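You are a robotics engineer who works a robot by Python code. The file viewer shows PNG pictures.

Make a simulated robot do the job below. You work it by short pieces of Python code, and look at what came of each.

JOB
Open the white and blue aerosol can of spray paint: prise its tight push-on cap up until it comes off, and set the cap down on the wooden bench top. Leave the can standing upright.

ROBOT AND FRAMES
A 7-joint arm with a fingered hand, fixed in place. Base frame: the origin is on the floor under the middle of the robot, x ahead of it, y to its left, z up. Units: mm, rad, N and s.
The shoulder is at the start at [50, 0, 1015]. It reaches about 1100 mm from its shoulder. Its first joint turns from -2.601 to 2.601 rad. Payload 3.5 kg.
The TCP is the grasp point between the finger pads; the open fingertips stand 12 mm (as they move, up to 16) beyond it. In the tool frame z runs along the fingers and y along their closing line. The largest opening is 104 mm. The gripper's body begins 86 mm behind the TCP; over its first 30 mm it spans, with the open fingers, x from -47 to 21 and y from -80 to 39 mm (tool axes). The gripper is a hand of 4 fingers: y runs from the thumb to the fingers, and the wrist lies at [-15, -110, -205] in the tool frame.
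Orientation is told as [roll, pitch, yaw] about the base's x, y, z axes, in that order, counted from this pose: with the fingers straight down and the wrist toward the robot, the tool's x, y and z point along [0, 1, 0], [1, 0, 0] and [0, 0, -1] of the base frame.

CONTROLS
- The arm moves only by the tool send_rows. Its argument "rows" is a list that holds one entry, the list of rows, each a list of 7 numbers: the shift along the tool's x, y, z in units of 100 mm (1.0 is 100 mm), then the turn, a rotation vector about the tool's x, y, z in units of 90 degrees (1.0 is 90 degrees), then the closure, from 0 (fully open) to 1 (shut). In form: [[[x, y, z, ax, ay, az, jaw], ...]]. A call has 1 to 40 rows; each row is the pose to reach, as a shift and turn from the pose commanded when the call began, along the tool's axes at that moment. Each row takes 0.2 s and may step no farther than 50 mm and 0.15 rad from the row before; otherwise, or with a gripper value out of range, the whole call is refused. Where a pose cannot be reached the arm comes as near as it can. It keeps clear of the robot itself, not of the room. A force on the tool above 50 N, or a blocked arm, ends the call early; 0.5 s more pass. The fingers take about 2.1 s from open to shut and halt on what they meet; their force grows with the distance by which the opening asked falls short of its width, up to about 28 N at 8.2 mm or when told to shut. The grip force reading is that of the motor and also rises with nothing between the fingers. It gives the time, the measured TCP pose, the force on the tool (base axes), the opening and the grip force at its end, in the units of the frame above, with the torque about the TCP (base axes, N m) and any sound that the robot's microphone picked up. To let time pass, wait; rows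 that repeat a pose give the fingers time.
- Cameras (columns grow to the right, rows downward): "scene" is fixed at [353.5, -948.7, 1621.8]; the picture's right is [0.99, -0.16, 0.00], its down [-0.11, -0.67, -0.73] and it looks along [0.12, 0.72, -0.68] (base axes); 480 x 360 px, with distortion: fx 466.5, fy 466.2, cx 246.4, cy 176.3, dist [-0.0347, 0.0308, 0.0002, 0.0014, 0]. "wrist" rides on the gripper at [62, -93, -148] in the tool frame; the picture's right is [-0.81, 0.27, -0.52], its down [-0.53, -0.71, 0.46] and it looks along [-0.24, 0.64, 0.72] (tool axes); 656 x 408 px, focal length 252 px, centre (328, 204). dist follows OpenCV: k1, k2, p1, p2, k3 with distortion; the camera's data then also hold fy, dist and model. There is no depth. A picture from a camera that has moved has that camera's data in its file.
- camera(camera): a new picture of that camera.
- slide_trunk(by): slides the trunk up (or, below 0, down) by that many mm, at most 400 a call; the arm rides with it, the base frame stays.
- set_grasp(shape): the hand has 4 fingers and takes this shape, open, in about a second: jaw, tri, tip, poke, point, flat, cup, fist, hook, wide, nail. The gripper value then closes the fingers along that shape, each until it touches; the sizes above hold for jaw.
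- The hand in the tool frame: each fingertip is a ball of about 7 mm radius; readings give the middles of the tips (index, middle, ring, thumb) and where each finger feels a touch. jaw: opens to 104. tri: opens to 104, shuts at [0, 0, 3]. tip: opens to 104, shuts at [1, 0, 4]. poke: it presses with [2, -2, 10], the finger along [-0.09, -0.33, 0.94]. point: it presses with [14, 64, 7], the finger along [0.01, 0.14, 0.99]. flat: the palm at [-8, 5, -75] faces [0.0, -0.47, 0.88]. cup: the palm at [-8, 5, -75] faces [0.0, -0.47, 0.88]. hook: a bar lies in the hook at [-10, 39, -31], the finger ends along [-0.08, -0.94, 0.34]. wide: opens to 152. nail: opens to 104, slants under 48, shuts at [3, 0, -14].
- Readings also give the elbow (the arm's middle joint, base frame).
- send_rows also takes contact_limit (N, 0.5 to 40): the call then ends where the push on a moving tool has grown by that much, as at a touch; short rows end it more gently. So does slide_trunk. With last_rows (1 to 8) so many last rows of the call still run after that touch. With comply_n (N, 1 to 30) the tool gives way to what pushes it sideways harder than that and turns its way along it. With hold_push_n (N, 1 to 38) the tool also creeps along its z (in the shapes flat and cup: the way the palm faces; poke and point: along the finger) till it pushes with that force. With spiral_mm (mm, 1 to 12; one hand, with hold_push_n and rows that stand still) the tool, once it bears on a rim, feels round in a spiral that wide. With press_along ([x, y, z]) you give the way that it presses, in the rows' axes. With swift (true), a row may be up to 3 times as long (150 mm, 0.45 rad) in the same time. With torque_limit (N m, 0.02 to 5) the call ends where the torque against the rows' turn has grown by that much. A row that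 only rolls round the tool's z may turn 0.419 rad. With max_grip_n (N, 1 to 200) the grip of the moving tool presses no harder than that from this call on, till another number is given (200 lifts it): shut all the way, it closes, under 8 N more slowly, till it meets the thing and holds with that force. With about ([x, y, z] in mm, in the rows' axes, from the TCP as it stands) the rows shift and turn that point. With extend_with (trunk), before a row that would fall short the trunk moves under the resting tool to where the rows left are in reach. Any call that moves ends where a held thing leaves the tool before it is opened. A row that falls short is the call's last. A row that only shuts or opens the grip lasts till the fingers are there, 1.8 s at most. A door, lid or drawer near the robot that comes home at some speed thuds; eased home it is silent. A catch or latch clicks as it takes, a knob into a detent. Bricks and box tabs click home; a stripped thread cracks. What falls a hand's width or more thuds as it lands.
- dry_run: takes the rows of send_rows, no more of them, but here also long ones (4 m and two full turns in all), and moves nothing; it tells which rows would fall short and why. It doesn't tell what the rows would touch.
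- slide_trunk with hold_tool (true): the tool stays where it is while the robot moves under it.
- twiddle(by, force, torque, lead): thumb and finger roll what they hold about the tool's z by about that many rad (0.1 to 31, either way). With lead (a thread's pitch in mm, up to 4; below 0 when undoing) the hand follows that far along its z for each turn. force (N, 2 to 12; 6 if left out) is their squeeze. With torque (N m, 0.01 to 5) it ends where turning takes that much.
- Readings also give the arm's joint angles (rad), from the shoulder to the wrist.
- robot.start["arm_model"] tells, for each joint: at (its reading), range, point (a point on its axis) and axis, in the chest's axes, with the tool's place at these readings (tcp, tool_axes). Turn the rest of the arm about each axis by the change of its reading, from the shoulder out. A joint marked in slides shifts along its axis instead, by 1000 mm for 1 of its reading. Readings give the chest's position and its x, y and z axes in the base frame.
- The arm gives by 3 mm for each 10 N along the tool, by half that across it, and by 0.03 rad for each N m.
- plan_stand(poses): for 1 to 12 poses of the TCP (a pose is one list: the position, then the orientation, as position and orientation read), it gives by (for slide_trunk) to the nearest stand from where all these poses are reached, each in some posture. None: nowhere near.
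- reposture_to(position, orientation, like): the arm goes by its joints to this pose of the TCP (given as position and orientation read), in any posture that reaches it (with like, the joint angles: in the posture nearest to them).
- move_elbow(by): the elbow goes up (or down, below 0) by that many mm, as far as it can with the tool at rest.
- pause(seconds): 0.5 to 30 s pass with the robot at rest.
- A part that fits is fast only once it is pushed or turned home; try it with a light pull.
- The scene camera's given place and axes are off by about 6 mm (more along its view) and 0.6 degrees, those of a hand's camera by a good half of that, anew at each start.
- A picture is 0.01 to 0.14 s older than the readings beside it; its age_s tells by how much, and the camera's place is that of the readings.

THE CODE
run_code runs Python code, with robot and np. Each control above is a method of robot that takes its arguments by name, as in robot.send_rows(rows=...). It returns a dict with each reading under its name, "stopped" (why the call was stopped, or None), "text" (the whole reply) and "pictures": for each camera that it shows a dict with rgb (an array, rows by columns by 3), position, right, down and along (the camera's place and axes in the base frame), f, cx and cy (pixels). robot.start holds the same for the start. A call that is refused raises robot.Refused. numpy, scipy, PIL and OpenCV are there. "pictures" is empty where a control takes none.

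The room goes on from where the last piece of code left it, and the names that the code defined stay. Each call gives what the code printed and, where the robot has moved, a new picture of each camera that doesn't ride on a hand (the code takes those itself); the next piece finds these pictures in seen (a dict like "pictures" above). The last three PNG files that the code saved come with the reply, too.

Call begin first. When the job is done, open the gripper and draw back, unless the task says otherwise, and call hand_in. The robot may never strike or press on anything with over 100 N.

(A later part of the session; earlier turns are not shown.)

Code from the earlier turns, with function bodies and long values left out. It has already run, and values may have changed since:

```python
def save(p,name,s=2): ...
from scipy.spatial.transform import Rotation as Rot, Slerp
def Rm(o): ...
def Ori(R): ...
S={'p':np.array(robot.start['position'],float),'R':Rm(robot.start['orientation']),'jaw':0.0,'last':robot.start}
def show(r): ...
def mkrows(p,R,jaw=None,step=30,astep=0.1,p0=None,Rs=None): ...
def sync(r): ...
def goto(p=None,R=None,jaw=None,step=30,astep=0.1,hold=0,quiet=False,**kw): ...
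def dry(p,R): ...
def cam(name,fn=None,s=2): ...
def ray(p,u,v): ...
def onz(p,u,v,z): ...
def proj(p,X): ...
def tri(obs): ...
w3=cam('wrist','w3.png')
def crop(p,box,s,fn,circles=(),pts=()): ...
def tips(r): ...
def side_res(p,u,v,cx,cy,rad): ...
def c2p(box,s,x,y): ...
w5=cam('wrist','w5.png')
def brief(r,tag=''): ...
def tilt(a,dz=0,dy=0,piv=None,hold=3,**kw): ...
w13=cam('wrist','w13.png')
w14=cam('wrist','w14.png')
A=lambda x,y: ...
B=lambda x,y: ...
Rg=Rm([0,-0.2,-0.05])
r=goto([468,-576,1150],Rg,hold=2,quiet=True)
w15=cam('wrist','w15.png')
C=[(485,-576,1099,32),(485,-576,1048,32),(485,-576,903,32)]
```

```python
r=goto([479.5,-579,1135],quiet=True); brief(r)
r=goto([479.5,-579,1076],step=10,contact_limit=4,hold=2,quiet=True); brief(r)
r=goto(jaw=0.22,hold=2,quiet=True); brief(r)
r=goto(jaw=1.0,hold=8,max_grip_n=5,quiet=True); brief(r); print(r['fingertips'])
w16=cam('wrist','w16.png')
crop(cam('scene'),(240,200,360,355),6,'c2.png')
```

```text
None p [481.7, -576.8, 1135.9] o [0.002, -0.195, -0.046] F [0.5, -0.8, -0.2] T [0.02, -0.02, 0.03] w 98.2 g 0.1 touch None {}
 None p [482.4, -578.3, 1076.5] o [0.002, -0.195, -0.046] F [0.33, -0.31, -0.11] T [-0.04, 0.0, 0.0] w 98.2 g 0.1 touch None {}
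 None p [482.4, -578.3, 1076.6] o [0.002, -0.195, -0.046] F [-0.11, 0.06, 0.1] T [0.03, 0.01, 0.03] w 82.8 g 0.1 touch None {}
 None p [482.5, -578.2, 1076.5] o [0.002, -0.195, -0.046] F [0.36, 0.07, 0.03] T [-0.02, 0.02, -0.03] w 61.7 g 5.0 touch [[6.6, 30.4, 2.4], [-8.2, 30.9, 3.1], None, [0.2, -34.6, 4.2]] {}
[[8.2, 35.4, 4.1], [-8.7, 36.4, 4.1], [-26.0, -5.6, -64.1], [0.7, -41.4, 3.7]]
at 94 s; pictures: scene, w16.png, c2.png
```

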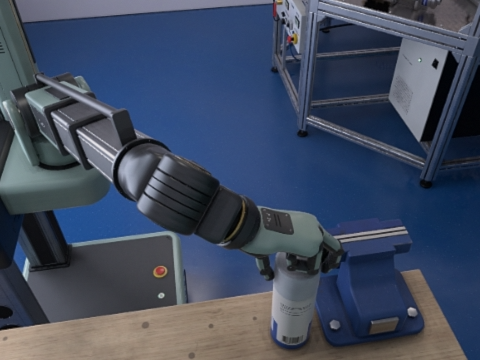

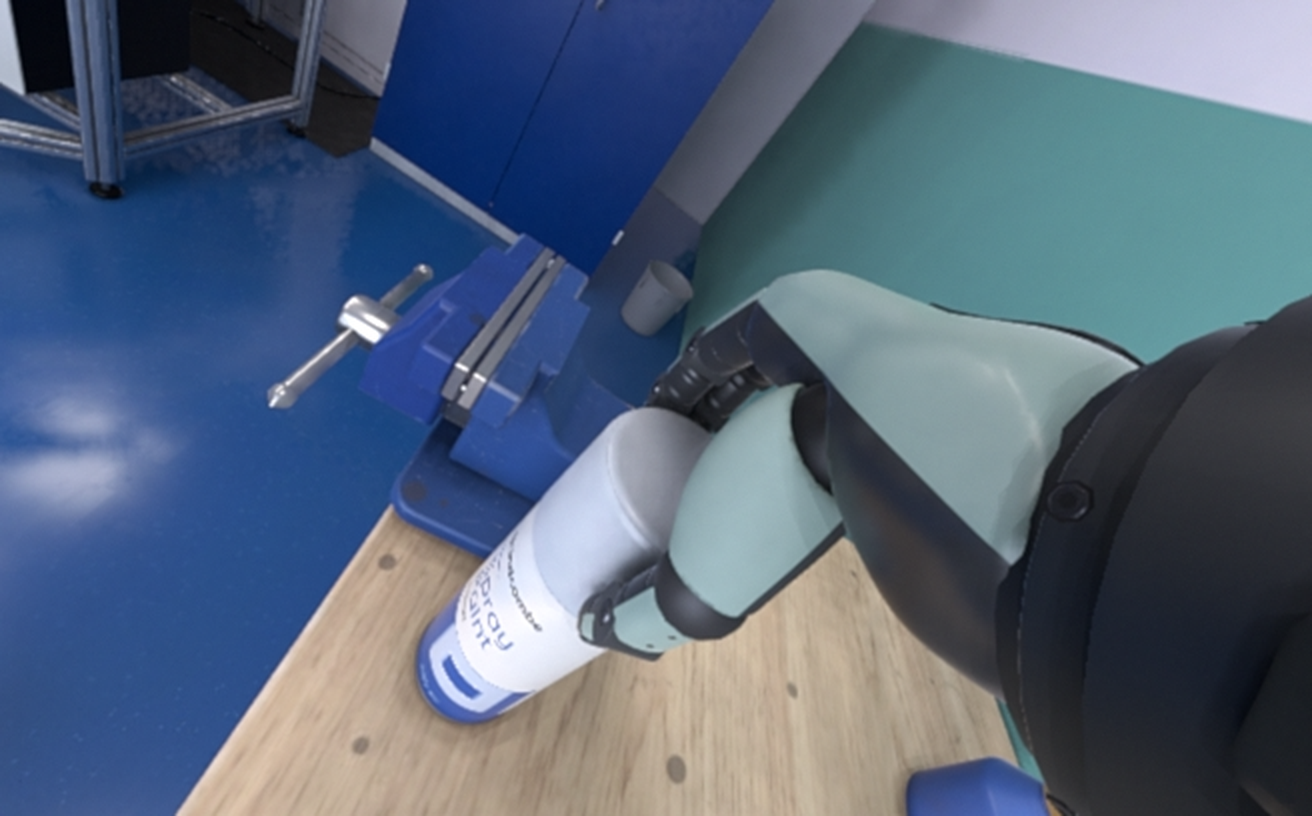

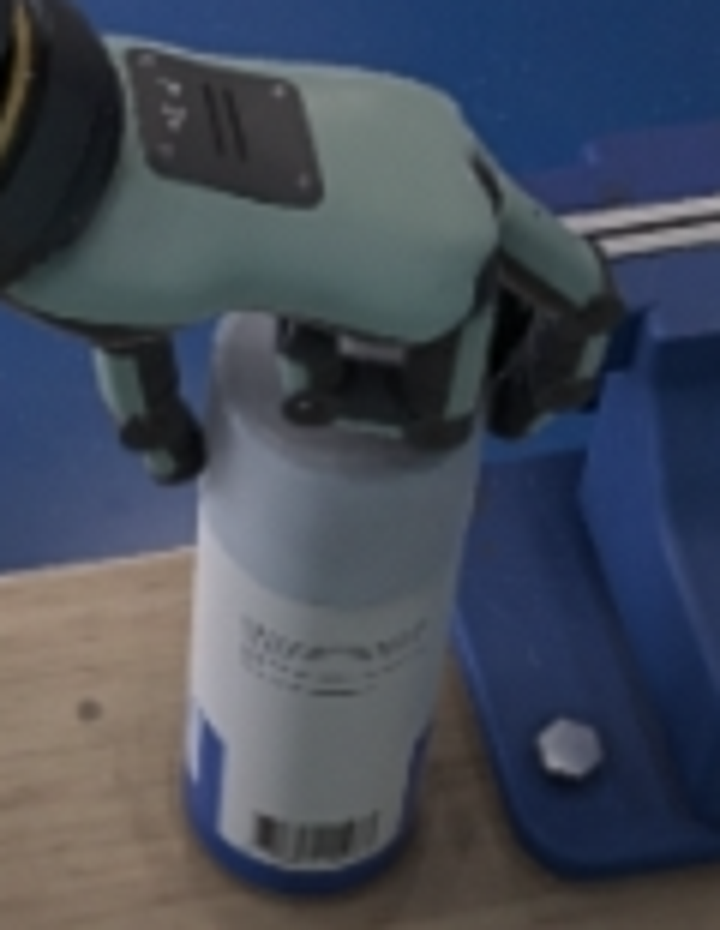

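```python
r=goto([478.5,-579,1076],jaw=1.0,hold=6,max_grip_n=200,quiet=True); brief(r)
r=goto([478.5,-579,1081],hold=4,step=2,quiet=True); brief(r)
r=goto([490,-568,1081],hold=3,step=4,quiet=True); brief(r)
for x in (494,497,500,503,506):
    r=goto([x,-568,1081],hold=4,step=2,quiet=True); brief(r,x)
    if r['mean force'][0]<-0.9: break
w17=cam('wrist','w17.png')
crop(cam('scene'),(240,200,360,355),6,'c2.png')
```

```text
None p [481.1, -576.9, 1077.1] o [0.002, -0.191, -0.044] F [0.1, -0.1, 0.01] T [0.01, 0.13, -0.03] w 51.8 g 27.6 touch [[8.0, 29.7, 3.4], [-7.7, 30.9, 2.5], None, [-0.1, -35.2, 3.4]] {}
 None p [481.8, -576.4, 1081.6] o [0.002, -0.194, -0.047] F [-0.11, 0.01, -3.62] T [0.01, 0.0, -0.02] w 51.2 g 28.0 touch [[8.6, 29.2, 3.1], [-8.3, 30.8, 2.4], None, [-0.4, -35.0, 3.9]] {}
 None p [492.4, -566.0, 1081.2] o [0.002, -0.194, -0.047] F [-0.29, -0.03, -4.31] T [0.02, 0.0, 0.03] w 50.7 g 27.9 touch [[8.2, 28.1, 3.2], [-8.9, 31.0, 2.9], None, [0.5, -34.4, 4.6]] {}
494 None p [495.8, -565.3, 1081.2] o [0.002, -0.192, -0.047] F [0.31, -0.24, -4.32] T [-0.01, 0.03, -0.01] w 50.7 g 28.0 touch [[8.8, 27.9, 2.5], [-8.6, 31.0, 2.8], None, [-0.4, -33.9, 4.0]] {}
497 None p [497.9, -566.9, 1081.8] o [0.001, -0.191, -0.046] F [-1.43, -0.03, -3.8] T [0.01, 0.19, -0.05] w 50.7 g 28.0 touch [[8.4, 27.9, 2.7], [-7.7, 30.9, 3.3], None, [-0.2, -34.4, 4.1]] {}
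at 102 s; pictures: scene, w17.png, c2.png
```

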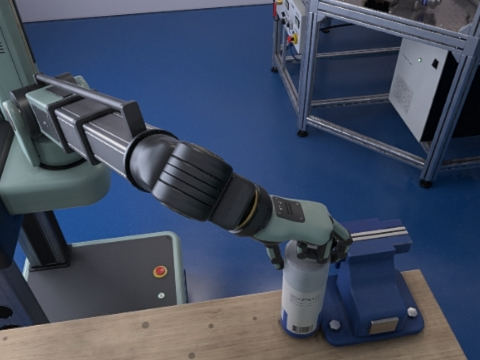

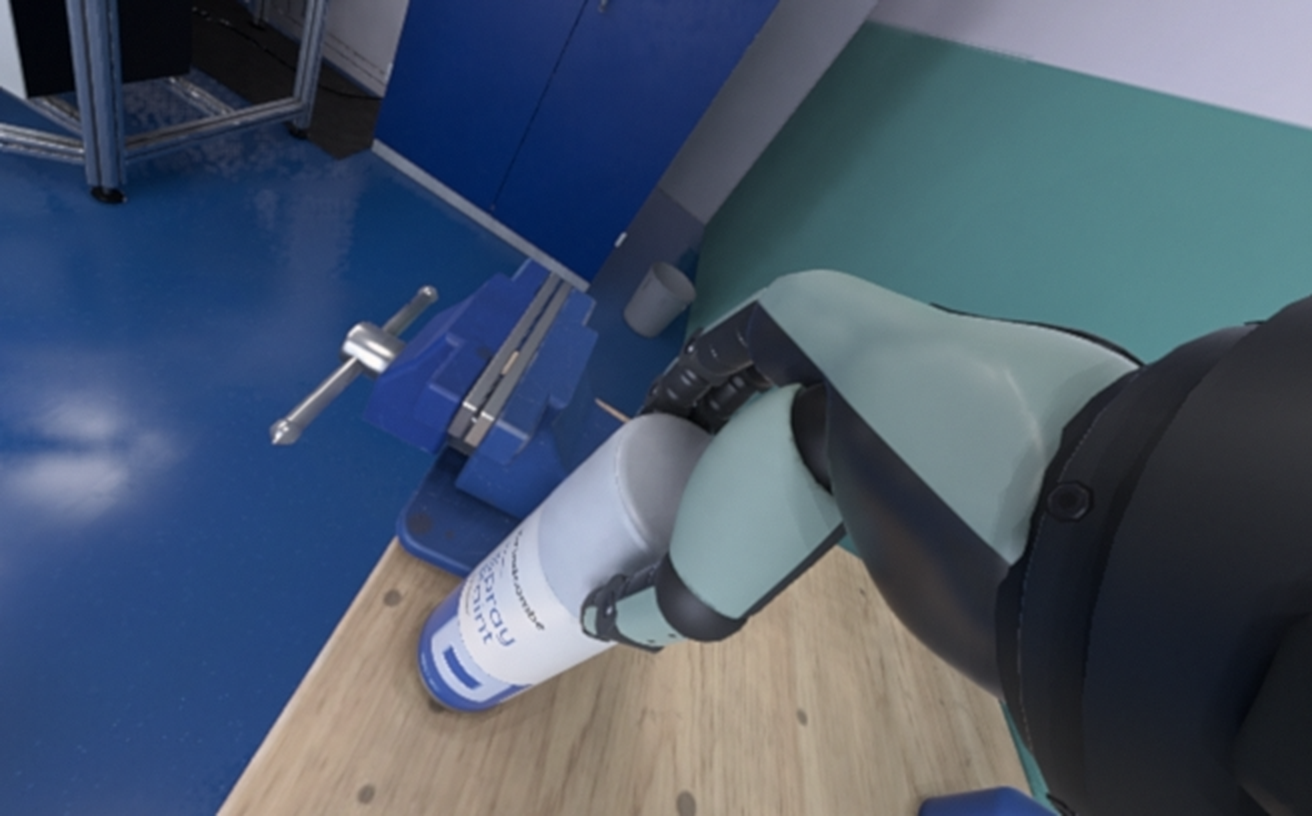

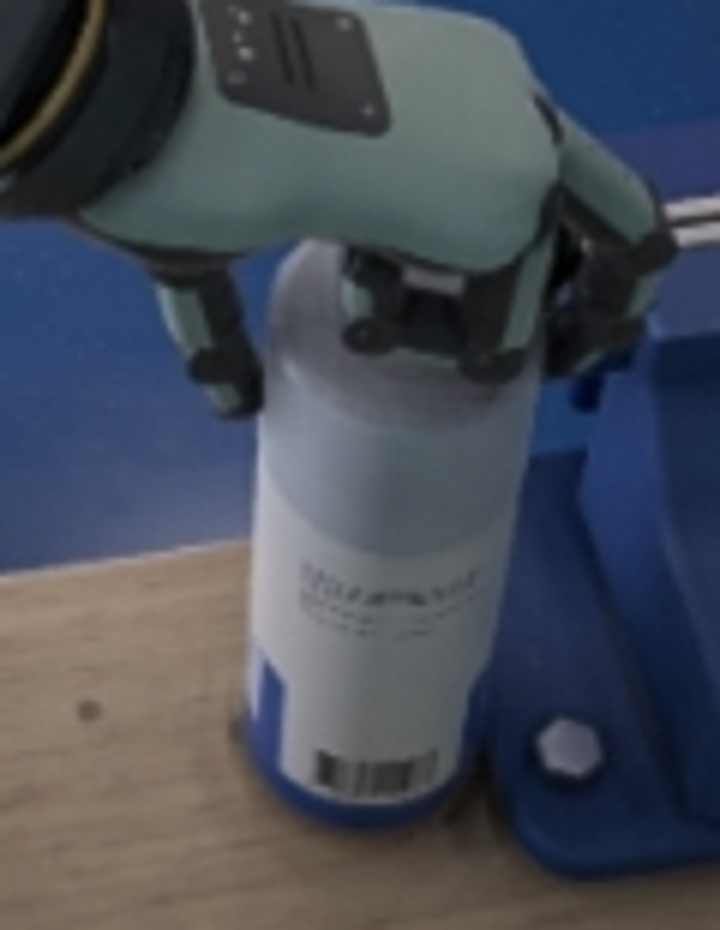

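```python
def lever(x,z,pitch,y=-568,hold=3,**kw):
    r=goto([x,y,z],Rm([0,pitch,-0.05]),hold=hold,step=2,astep=0.02,quiet=True,**kw); brief(r,'x=%.1f z=%.1f pitch=%.3f'%(x,z,pitch)); return r
prev=0.1
for x,z,pt in ((500,1080.5,-0.2),(502,1080.5,-0.215),(503,1080.5,-0.235),(503.5,1080.5,-0.255),(504,1080.5,-0.275),(504,1080.5,-0.295),(504,1080.5,-0.315)):
    r=lever(x,z,pt)
    t=r['wrist_torque'][1]
    if t<prev-0.15 or r['stopped']: break
    prev=t
print(r['text'])
w18=cam('wrist','w18.png')
crop(cam('scene'),(240,200,360,355),6,'c2.png')
```

```text
x=500.0 z=1080.5 pitch=-0.200 None p [501.9, -565.9, 1084.2] o [0.002, -0.195, -0.046] F [-0.45, -0.02, -0.62] T [0.01, 0.0, 0.01] w 50.4 g 27.9 touch [[8.6, 27.9, 2.7], [-7.3, 31.3, 3.1], None, [-0.1, -33.5, 4.1]] {'heard': 'pop'}
x=502.0 z=1080.5 pitch=-0.215 None p [503.9, -565.3, 1082.5] o [0.0, -0.214, -0.045] F [-0.13, 0.13, 0.06] T [0.03, 0.06, -0.03] w 50.4 g 28.1 touch [[7.9, 27.8, 2.7], [-7.4, 30.8, 3.7], None, [0.3, -34.0, 4.6]] {}
x=503.0 z=1080.5 pitch=-0.235 None p [504.1, -565.7, 1082.9] o [-0.001, -0.229, -0.043] F [-1.35, 0.52, 1.38] T [0.04, 0.1, 0.02] w 50.4 g 28.2 touch [[8.3, 27.7, 2.5], [-7.5, 30.5, 2.9], None, [0.3, -34.5, 4.3]] {}
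x=503.5 z=1080.5 pitch=-0.255 None p [504.4, -564.1, 1083.3] o [-0.001, -0.247, -0.045] F [-1.72, 0.75, 2.63] T [0.03, 0.11, -0.02] w 50.4 g 28.0 touch [[8.2, 27.7, 2.8], [-7.9, 31.4, 3.6], None, [-0.3, -34.0, 4.4]] {}
x=504.0 z=1080.5 pitch=-0.275 None p [504.3, -564.5, 1083.6] o [-0.002, -0.268, -0.045] F [-2.27, 0.49, 3.76] T [0.03, 0.17, 0.01] w 50.3 g 27.9 touch [[8.2, 27.9, 2.7], [-8.1, 30.8, 2.4], None, [0.1, -35.5, 4.2]] {}
x=504.0 z=1080.5 pitch=-0.295 None p [505.1, -566.7, 1084.1] o [0.002, -0.292, -0.048] F [-2.55, 0.73, 3.98] T [0.06, 0.15, 0.01] w 50.3 g 28.3 touch [[7.6, 27.7, 2.5], [-8.1, 31.4, 3.6], None, [-0.3, -33.7, 3.4]] {}
x=504.0 z=1080.5 pitch=-0.315 None p [504.8, -566.8, 1083.8] o [0.0, -0.309, -0.046] F [-2.49, 0.64, 3.71] T [0.0, 0.12, 0.04] w 50.3 g 28.0 touch [[8.2, 27.5, 3.4], [-7.7, 30.9, 3.3], None, [-0.2, -33.9, 4.2]] {}
time: 108.6
position: [504.8, -566.8, 1083.8]
orientation: [0.0, -0.309, -0.046]
force: [-2.7, 0.2, 3.8]
mean force: [-2.49, 0.64, 3.71]
wrist_torque: [0.0, 0.12, 0.04]
grip_width: 50.3
grasp_force: 28.0
shape: tri
fingertips: [[9.6, 31.8, 4.4], [-9.2, 35.4, 3.9], [-24.9, -4.2, -64.8], [0.3, -38.8, 3.2]]
touch: [[8.2, 27.5, 3.4], [-7.7, 30.9, 3.3], -, [-0.2, -33.9, 4.2]]
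joint angles: [1.107, 1.918, 0.115, 0.166, 0.808, -1.391, -0.986]
elbow: [294.3, -488.4, 1209.7]
joints allow a turn about the tool's z of: [2.793, -0.349]
trunk travel left (down, up): [-500.0, 210.0]
chest position: [-0.7, 0.1, 1013.8]
chest axes: [[1.0, 0.0, 0.0011], [0.0, 1.0, 0.0002], [-0.0011, -0.0002, 1.0]]
at 109 s; pictures: scene, w18.png, c2.png
```

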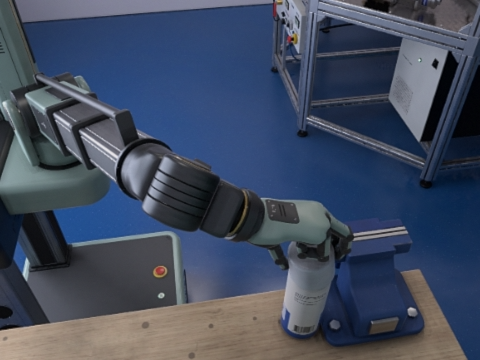

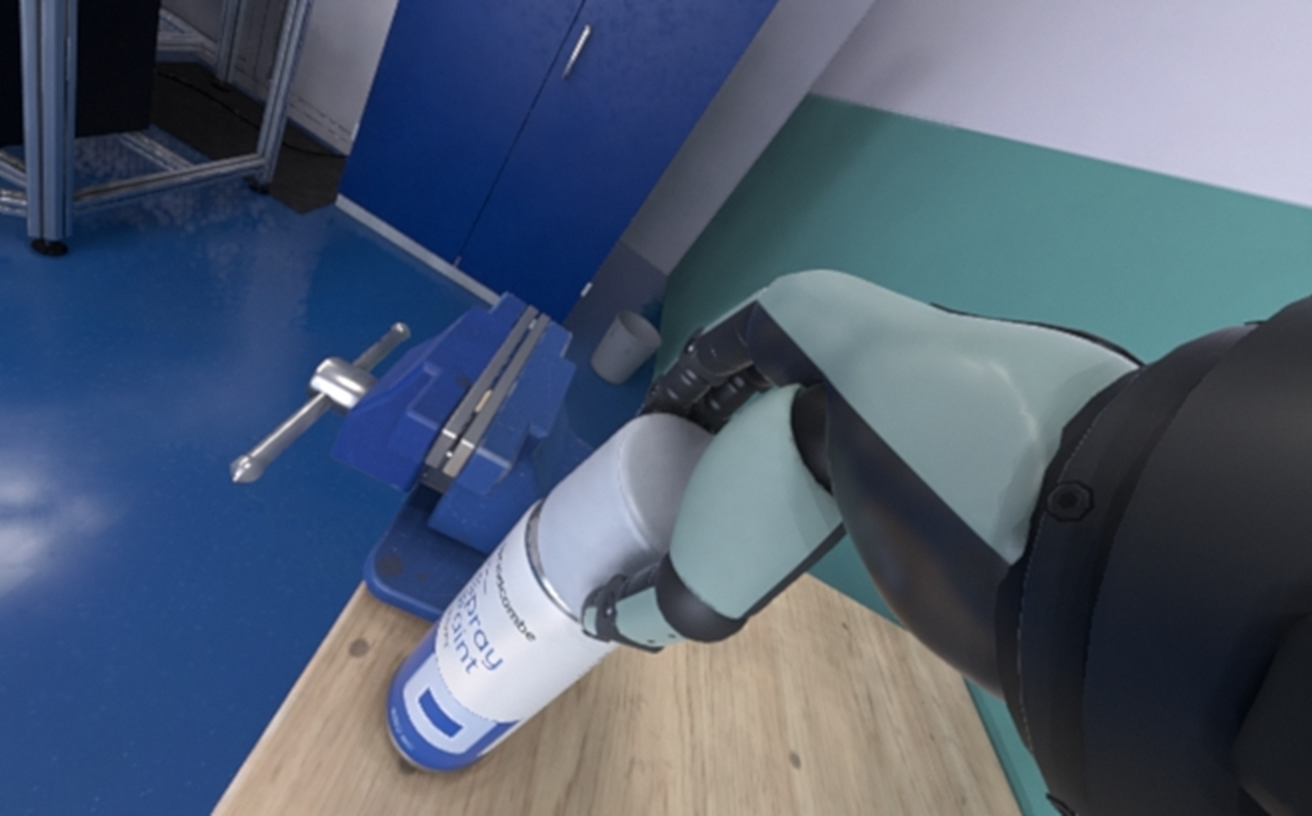

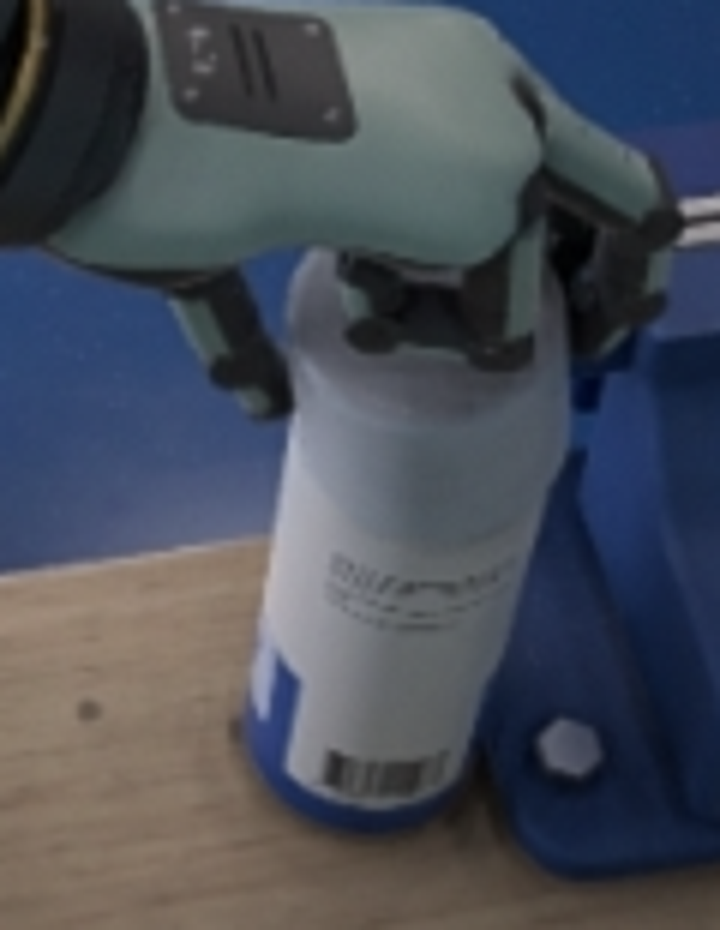

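```python
for x,z,pt in ((503.5,1081,-0.29),(503,1081.5,-0.265),(502,1082,-0.24),(501,1082.5,-0.215),(500,1083,-0.19),(500,1084,-0.175)):
    r=lever(x,z,pt)
w19=cam('wrist','w19.png')
crop(cam('scene'),(240,200,360,355),6,'c2.png')
```

```text
x=503.5 z=1081.0 pitch=-0.290 None p [503.9, -565.1, 1084.1] o [0.004, -0.286, -0.047] F [-2.09, 0.56, 2.53] T [0.0, 0.13, 0.04] w 51.0 g 28.0 touch [[7.3, 27.5, 2.5], [-8.8, 31.2, 2.8], None, [-0.1, -34.8, 4.4]] {}
x=503.0 z=1081.5 pitch=-0.265 None p [503.7, -564.6, 1083.8] o [-0.002, -0.268, -0.045] F [-1.1, 0.4, 0.82] T [0.02, 0.05, 0.0] w 51.0 g 27.9 touch [[6.6, 27.8, 3.2], [-8.8, 31.2, 3.1], None, [0.3, -34.1, 3.2]] {}
x=502.0 z=1082.0 pitch=-0.240 None p [504.0, -566.2, 1083.2] o [0.001, -0.241, -0.044] F [-0.65, 0.46, 0.47] T [-0.01, 0.07, -0.04] w 50.5 g 27.4 touch [[6.9, 28.2, 2.8], [-7.9, 31.3, 3.5], None, [-1.3, -33.7, 4.7]] {}
x=501.0 z=1082.5 pitch=-0.215 None p [504.2, -565.4, 1084.1] o [-0.003, -0.215, -0.046] F [-0.18, -0.66, -0.01] T [-0.02, 0.01, -0.02] w 50.6 g 27.6 touch [[7.2, 27.5, 3.0], [-6.8, 31.8, 3.4], None, [-1.0, -34.5, 4.1]] {}
x=500.0 z=1083.0 pitch=-0.190 None p [502.0, -565.8, 1085.2] o [0.002, -0.189, -0.046] F [0.05, -0.25, -0.14] T [0.0, 0.05, -0.02] w 50.6 g 27.9 touch [[6.6, 27.6, 3.4], [-7.2, 30.9, 3.1], None, [-1.5, -34.5, 4.2]] {}
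x=500.0 z=1084.0 pitch=-0.175 None p [501.2, -565.8, 1085.4] o [0.007, -0.175, -0.047] F [-0.08, 0.07, -0.22] T [-0.02, 0.0, 0.02] w 50.7 g 28.0 touch [[7.1, 28.3, 3.1], [-8.2, 30.2, 2.8], None, [0.6, -33.7, 4.0]] {}
at 115 s; pictures: scene, w19.png, c2.png
```

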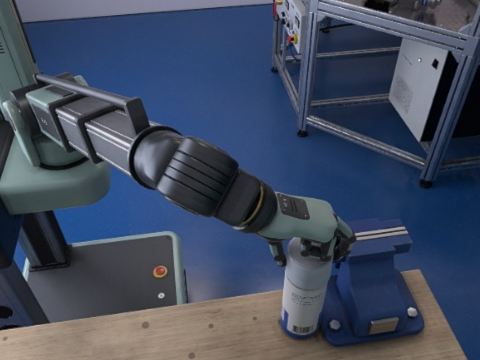

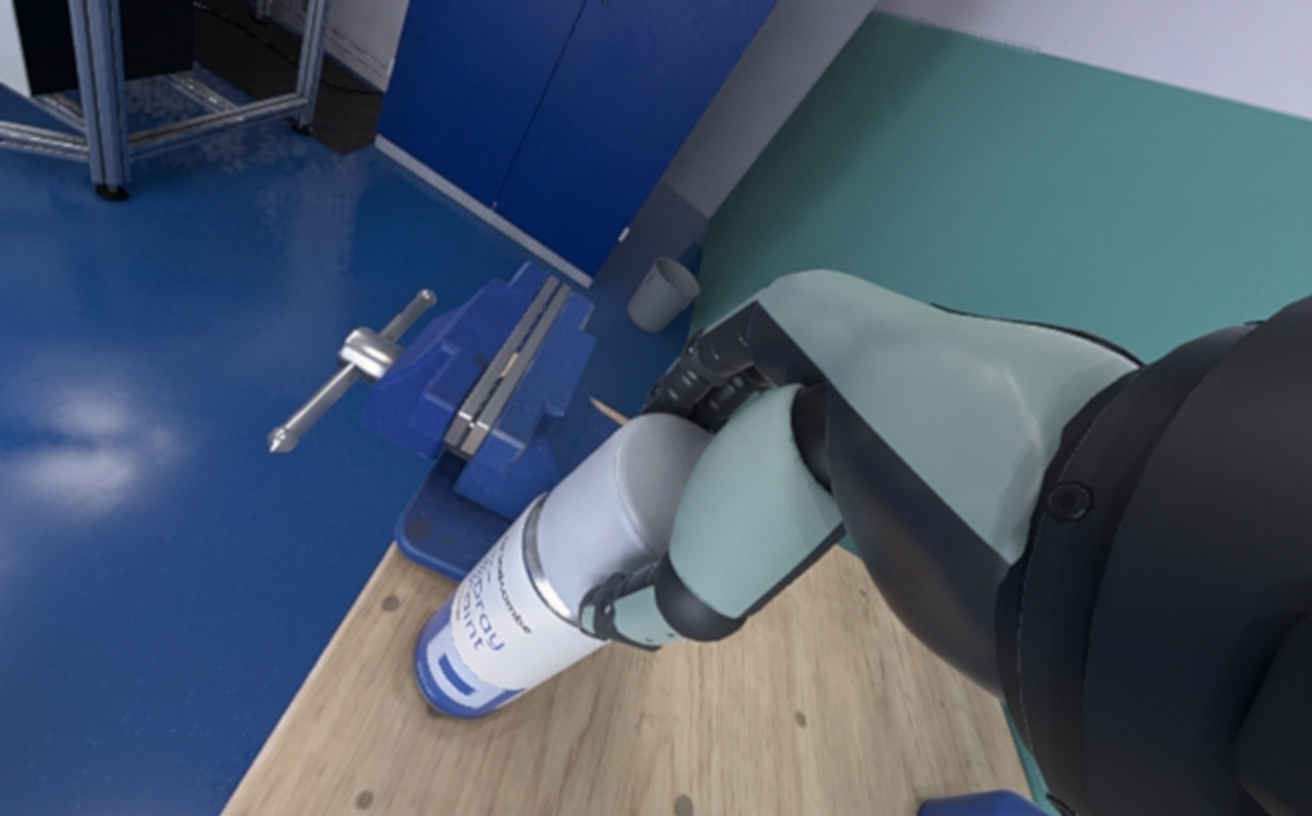

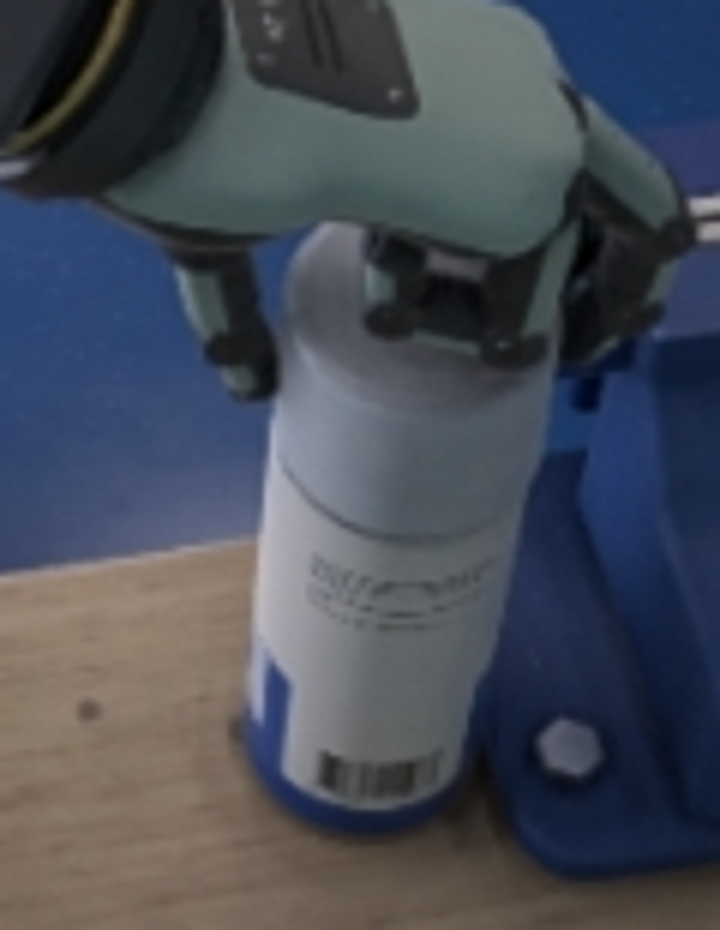

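```python
for z in (1090,1100,1115):
    r=goto([501,-568,z],hold=2,step=3,quiet=True,max_grip_n=14); brief(r,z)
r=goto([501,-568,1165],hold=2,step=8,quiet=True); brief(r)
w20=cam('wrist','w20.png')
crop(cam('scene'),(240,170,380,355),6,'c2.png')
```

```text
1090 None p [503.0, -565.7, 1090.4] o [0.007, -0.175, -0.047] F [-0.02, 0.09, 0.05] T [-0.03, -0.02, -0.01] w 56.7 g 14.2 touch [[6.0, 28.1, 3.9], [-8.3, 29.4, 3.1], None, [0.2, -34.9, 3.8]] {}
1100 None p [503.6, -566.2, 1099.6] o [0.007, -0.175, -0.047] F [-0.1, 0.05, 0.09] T [-0.01, 0.02, 0.02] w 56.9 g 14.0 touch [[6.6, 27.9, 4.2], [-8.1, 29.9, 3.4], None, [-0.5, -34.2, 4.0]] {}
1115 None p [502.6, -563.9, 1115.2] o [0.007, -0.175, -0.047] F [-0.06, -0.04, -0.25] T [0.03, 0.0, 0.03] w 56.9 g 13.9 touch [[7.9, 28.2, 4.4], [-8.2, 30.4, 3.1], None, [-0.4, -35.1, 4.6]] {}
 None p [503.6, -565.8, 1165.1] o [0.007, -0.175, -0.047] F [-0.65, 0.5, 0.19] T [0.01, 0.02, 0.01] w 56.9 g 14.1 touch [[7.7, 28.3, 3.9], [-7.5, 30.3, 2.9], None, [-0.6, -35.0, 4.5]] {}
at 121 s; pictures: scene, w20.png, c2.png
```

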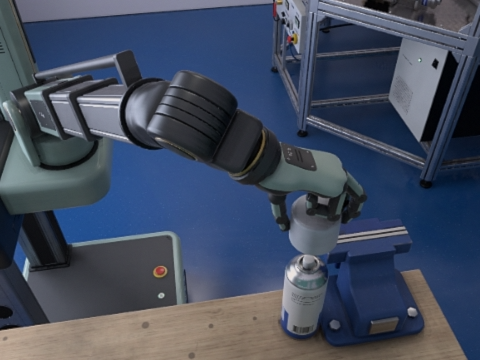

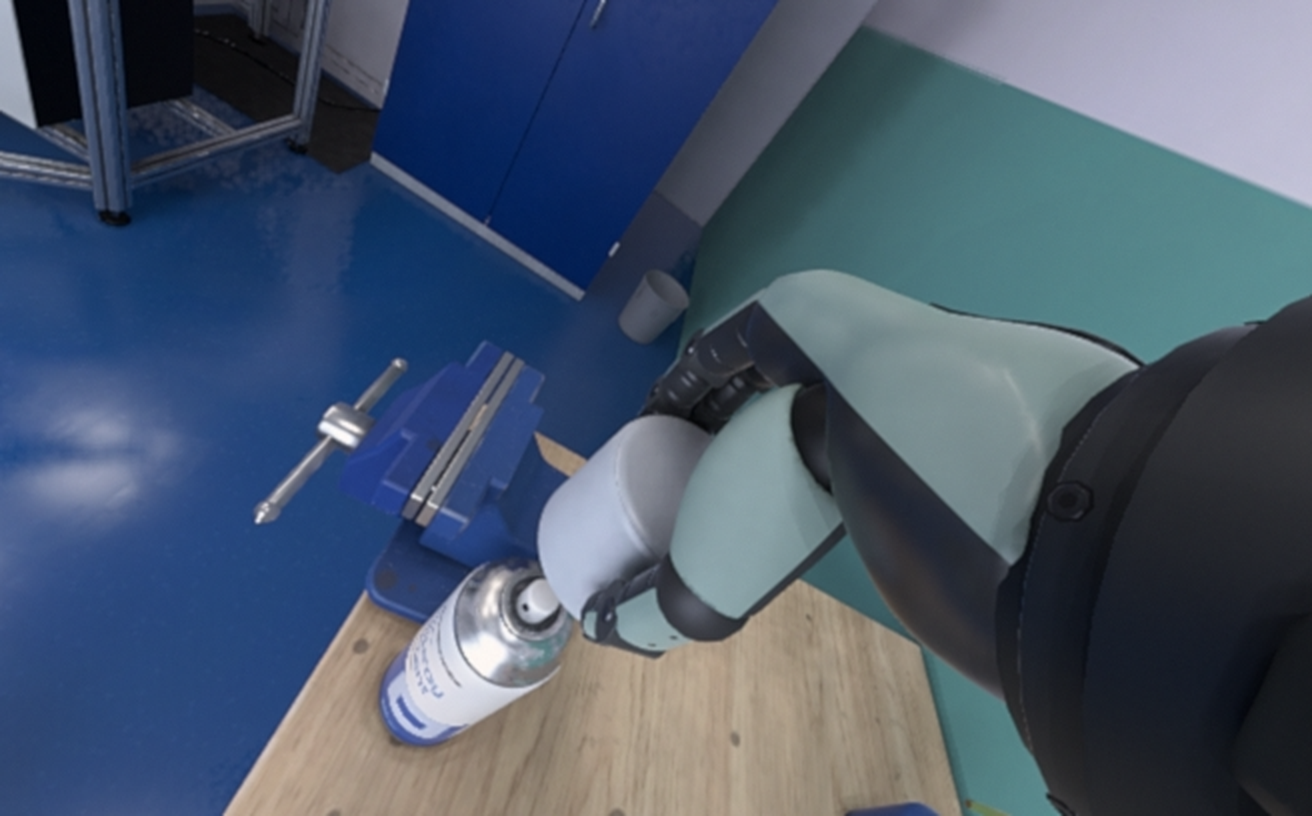

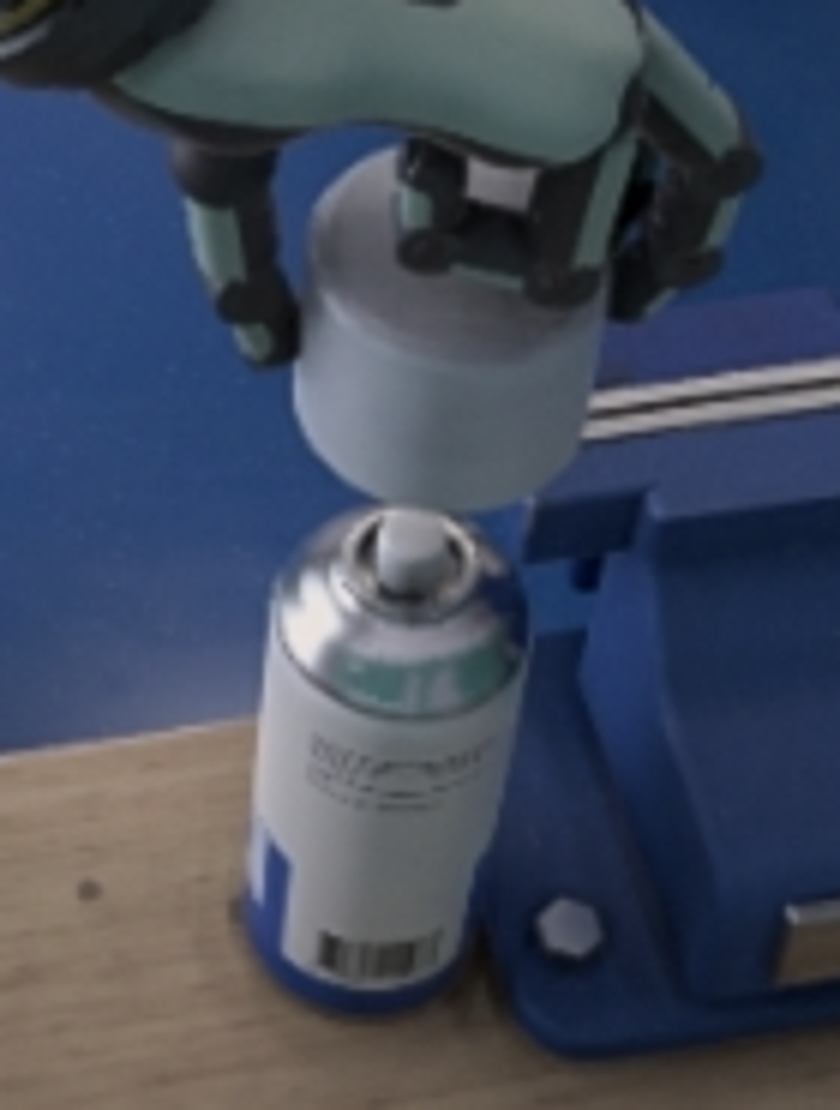

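```python
Rp=Rot.from_rotvec([0,0,-0.3]).as_matrix()@S['R']
dry([360,-580,1165],Rp)
r=goto([360,-580,1165],Rp,quiet=True); brief(r)
dry([360,-580,930],Rp)
r=goto([360,-580,955],step=20,hold=2,quiet=True); brief(r)
w21=cam('wrist','w21.png')
```

```text
every row is in reach
fingertips at the last pose, as now bent (base frame): [[395.0, -581.0, 1167.0], [392.0, -599.0, 1168.0], [339.0, -597.0, 1229.0], [325.0, -565.0, 1156.0]]
 None p [360.2, -577.5, 1164.5] o [0.001, -0.173, -0.345] F [-0.1, -0.2, -0.7] T [0.02, -0.01, -0.02] w 56.9 g 14.0 touch [[7.1, 28.1, 4.0], [-8.4, 29.6, 3.1], None, [-1.3, -35.4, 3.9]] {}
every row is in reach
fingertips at the last pose, as now bent (base frame): [[394.0, -581.0, 932.0], [391.0, -599.0, 933.0], [338.0, -597.0, 994.0], [324.0, -565.0, 921.0]]
 None p [361.4, -577.4, 956.4] o [0.001, -0.173, -0.345] F [0.36, -0.16, -0.39] T [0.02, 0.0, 0.02] w 56.9 g 13.9 touch [[7.0, 28.7, 4.4], [-8.2, 29.7, 3.3], None, [0.3, -35.8, 4.0]] {}
at 126 s; pictures: scene, w21.png
```

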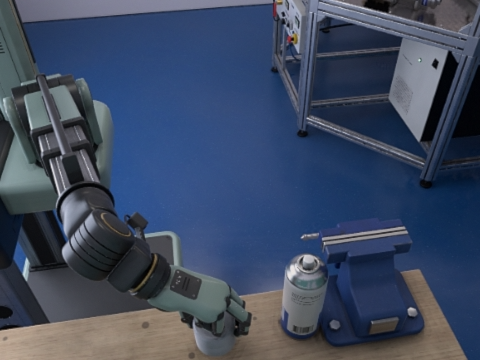

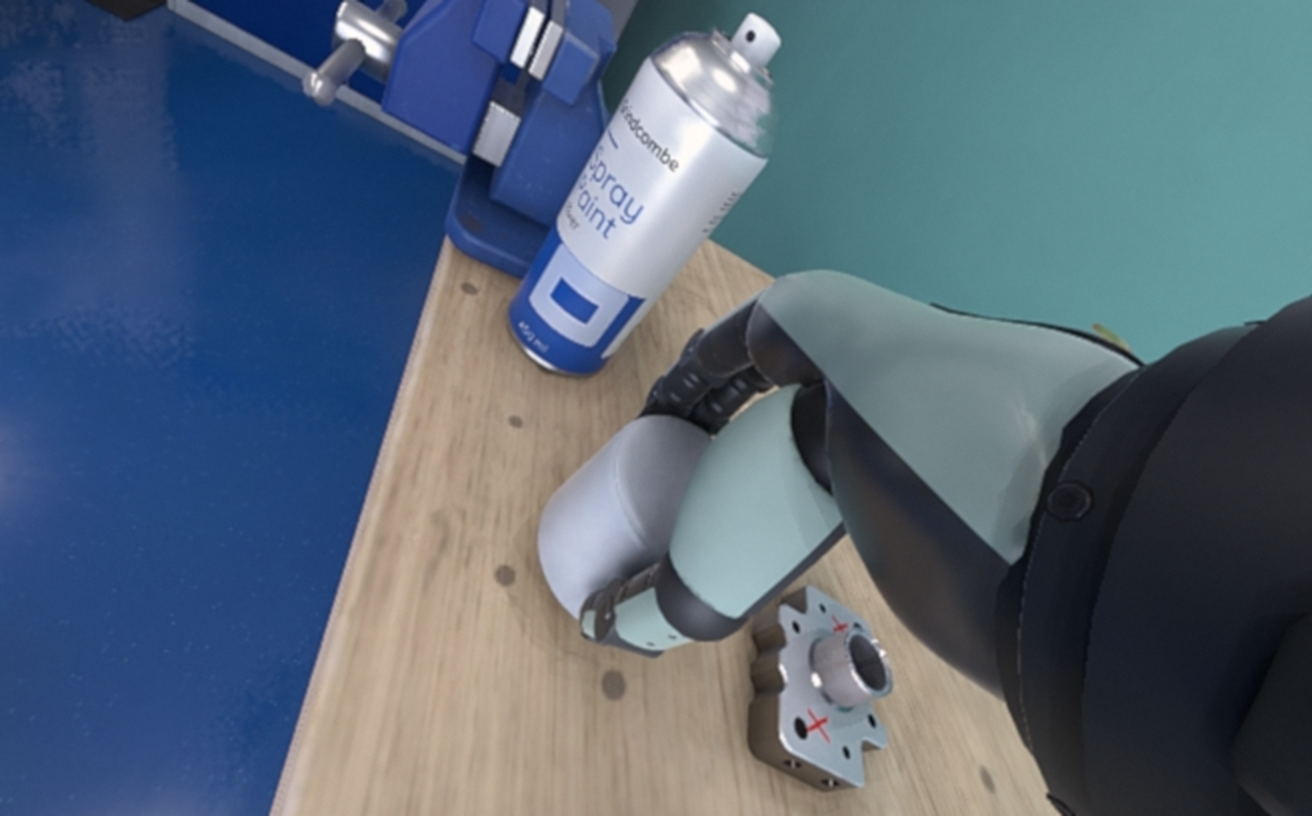

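```python
r=goto([360,-580,940],step=5,hold=2,quiet=True,contact_limit=2.5); brief(r)
z=940
while z>922 and not r['stopped']:
    z-=1.5
    r=goto([360,-580,z],hold=3,quiet=True); brief(r,z)
    if r['mean force'][2]>1.0: break
w22=cam('wrist','w22.png')
crop(cam('scene'),(150,250,350,360),6,'c2.png')
```

```text
None p [360.3, -578.0, 940.7] o [0.001, -0.173, -0.345] F [-0.06, 0.36, -0.31] T [0.01, 0.02, 0.02] w 56.9 g 14.3 touch [[6.2, 26.9, 3.8], [-7.6, 30.4, 2.5], None, [-1.0, -34.9, 4.0]] {}
938.5 None p [360.2, -577.4, 939.7] o [0.001, -0.171, -0.345] F [0.29, -0.06, -0.27] T [0.02, -0.03, 0.03] w 56.9 g 14.1 touch [[7.5, 27.6, 4.0], [-7.7, 30.1, 3.3], None, [-1.1, -34.7, 4.2]] {}
937.0 None p [361.8, -577.1, 938.8] o [0.001, -0.173, -0.345] F [0.04, -0.12, 0.04] T [-0.02, 0.02, -0.02] w 57.0 g 13.9 touch [[6.1, 28.4, 3.5], [-8.6, 30.1, 3.1], None, [0.0, -35.0, 3.6]] {}
935.5 None p [361.6, -578.2, 936.3] o [0.001, -0.173, -0.345] F [0.16, 0.37, -0.18] T [0.01, 0.0, -0.01] w 57.0 g 13.9 touch [[6.9, 28.2, 4.1], [-8.0, 29.6, 2.7], None, [0.0, -35.3, 4.7]] {}
934.0 None p [361.8, -577.3, 935.8] o [0.001, -0.173, -0.345] F [0.38, 0.22, -0.11] T [-0.01, 0.03, 0.02] w 56.9 g 13.4 touch [[7.0, 27.6, 3.2], [-8.0, 30.5, 2.3], None, [-0.9, -35.3, 4.1]] {}
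932.5 None p [361.9, -577.3, 933.4] o [0.001, -0.173, -0.345] F [0.02, 0.03, 0.15] T [-0.03, 0.0, -0.01] w 56.9 g 13.7 touch [[7.7, 28.2, 3.7], [-8.3, 29.9, 3.2], None, [-0.9, -34.6, 4.5]] {}
931.0 None p [360.1, -577.8, 932.7] o [0.001, -0.173, -0.345] F [-0.13, -0.14, -0.1] T [0.03, 0.0, -0.03] w 56.9 g 13.8 touch [[6.6, 28.9, 4.9], [-8.3, 29.7, 2.7], None, [-0.6, -35.0, 4.4]] {}
929.5 None p [361.9, -576.3, 930.9] o [0.0, -0.171, -0.345] F [0.37, 0.09, 1.65] T [-0.03, 0.09, -0.01] w 57.0 g 14.3 touch [[6.7, 27.4, 3.8], [-7.9, 29.7, 2.6], None, [0.6, -35.2, 3.3]] {}
at 134 s; pictures: scene, w22.png, c2.png
```

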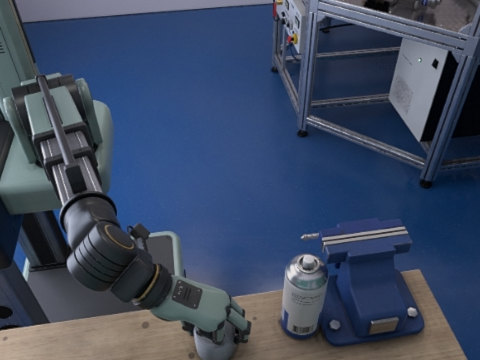

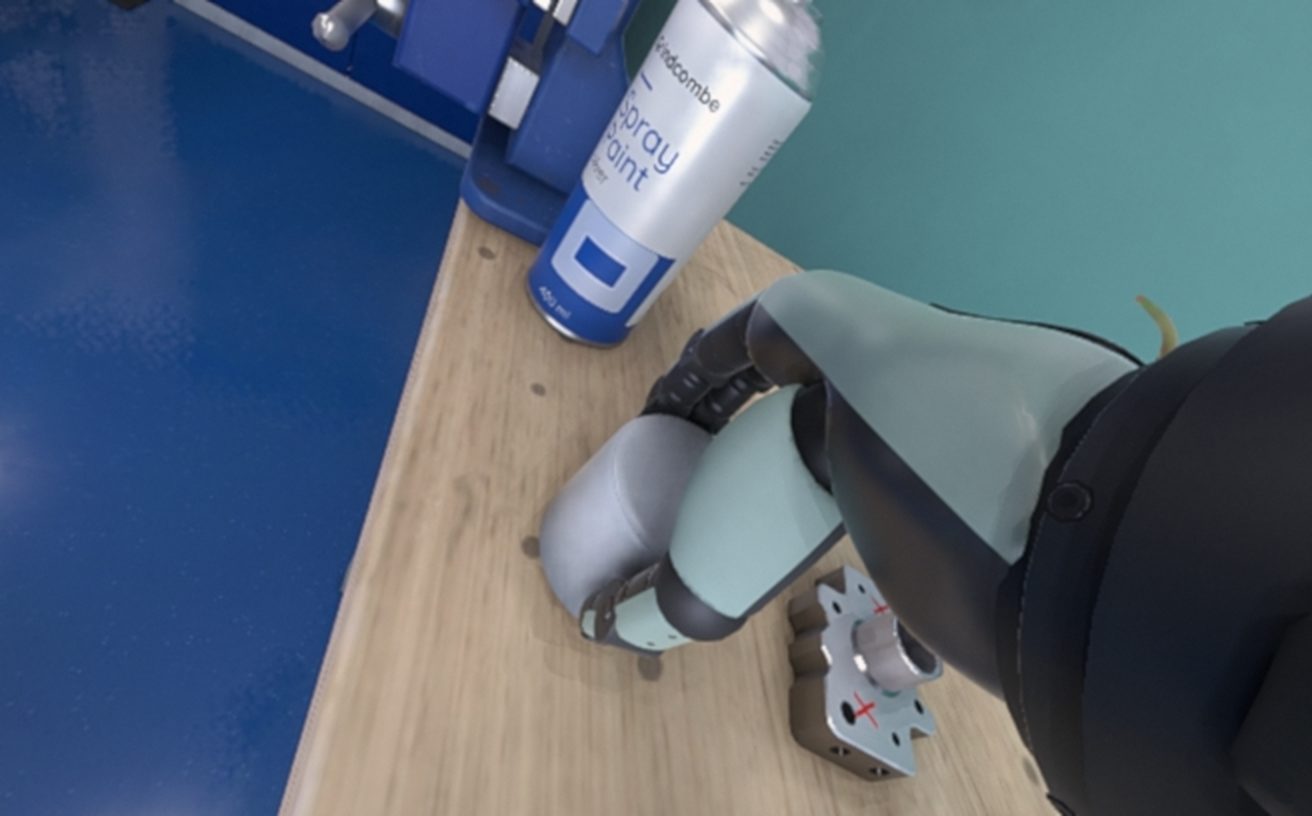

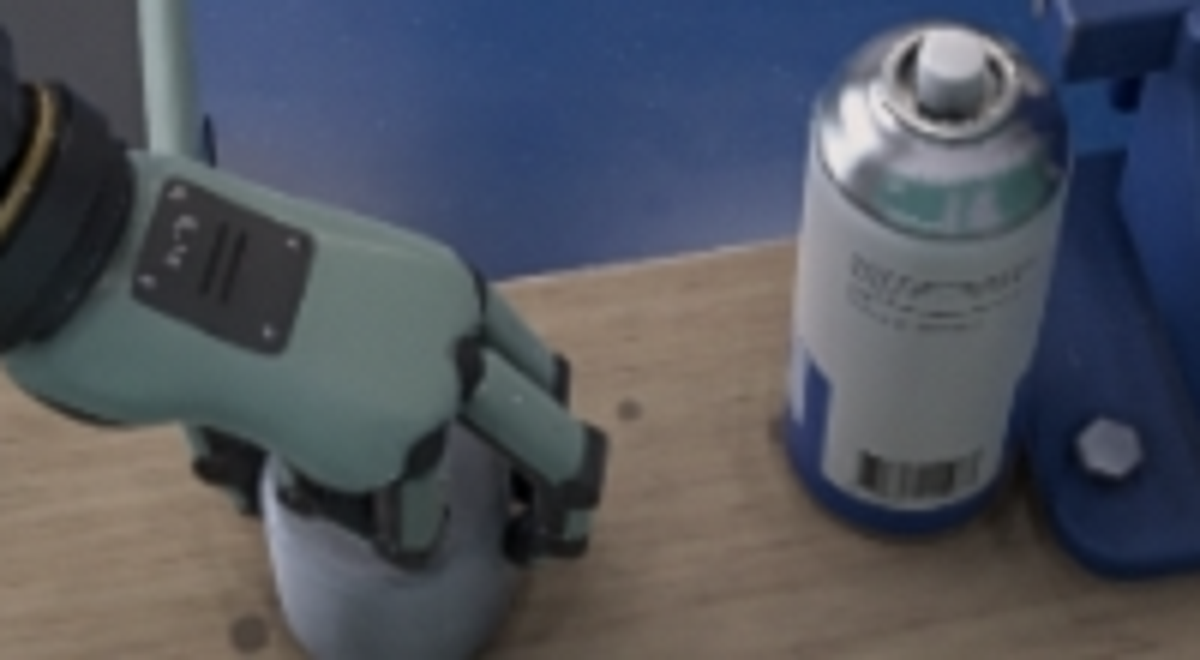

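```python
r=goto(jaw=0.42,hold=3,quiet=True); brief(r)
r=goto(jaw=0.3,hold=3,quiet=True); brief(r)
r=goto(jaw=0.05,hold=3,quiet=True); brief(r)
r=goto([360,-580,1060],step=12,quiet=True); brief(r)
r=goto([330,-560,1200],Rm([0,0,-0.9]),jaw=0.0,quiet=True); brief(r)
r=goto([330,-450,1220],Rm([0,0,-1.5]),quiet=True); brief(r)
r=robot.pause(seconds=2); brief(r)
w23=cam('wrist','w23.png')
s2=cam('scene'); crop(s2,(150,200,440,360),4,'c2.png')
```

```text
None p [360.8, -577.4, 930.8] o [0.001, -0.171, -0.345] F [0.22, 0.05, 1.11] T [0.0, 0.01, 0.0] w 61.4 g 0.0 touch [None, [-8.1, 30.0, 3.0], None, [-0.9, -35.4, 4.4]] {}
 None p [360.9, -577.5, 930.7] o [0.001, -0.171, -0.345] F [0.02, -0.02, -0.02] T [0.0, 0.02, -0.01] w 73.8 g 0.2 touch None {}
 None p [360.9, -577.5, 930.7] o [0.001, -0.171, -0.345] F [-0.07, 0.01, 0.1] T [0.02, -0.05, 0.02] w 94.1 g 0.0 touch None {}
 None p [361.5, -577.4, 1060.2] o [0.001, -0.171, -0.345] F [0.4, 0.4, -0.1] T [-0.02, -0.01, -0.02] w 94.1 g 0.1 touch None {}
 None p [332.4, -558.9, 1199.4] o [-0.004, 0.002, -0.901] F [-0.2, 0.0, -0.3] T [0.01, 0.0, 0.0] w 97.9 g 0.1 touch None {}
 None p [332.4, -448.4, 1221.2] o [0.0, 0.002, -1.499] F [0.0, 0.2, 0.0] T [0.01, -0.01, 0.05] w 97.9 g 0.0 touch None {}
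 None p [332.6, -448.4, 1221.1] o [0.0, 0.004, -1.497] F [0.11, -0.03, 0.13] T [0.03, 0.01, 0.03] w 97.9 g 0.0 touch None {}
at 151 s; pictures: scene, w23.png, c2.png
```

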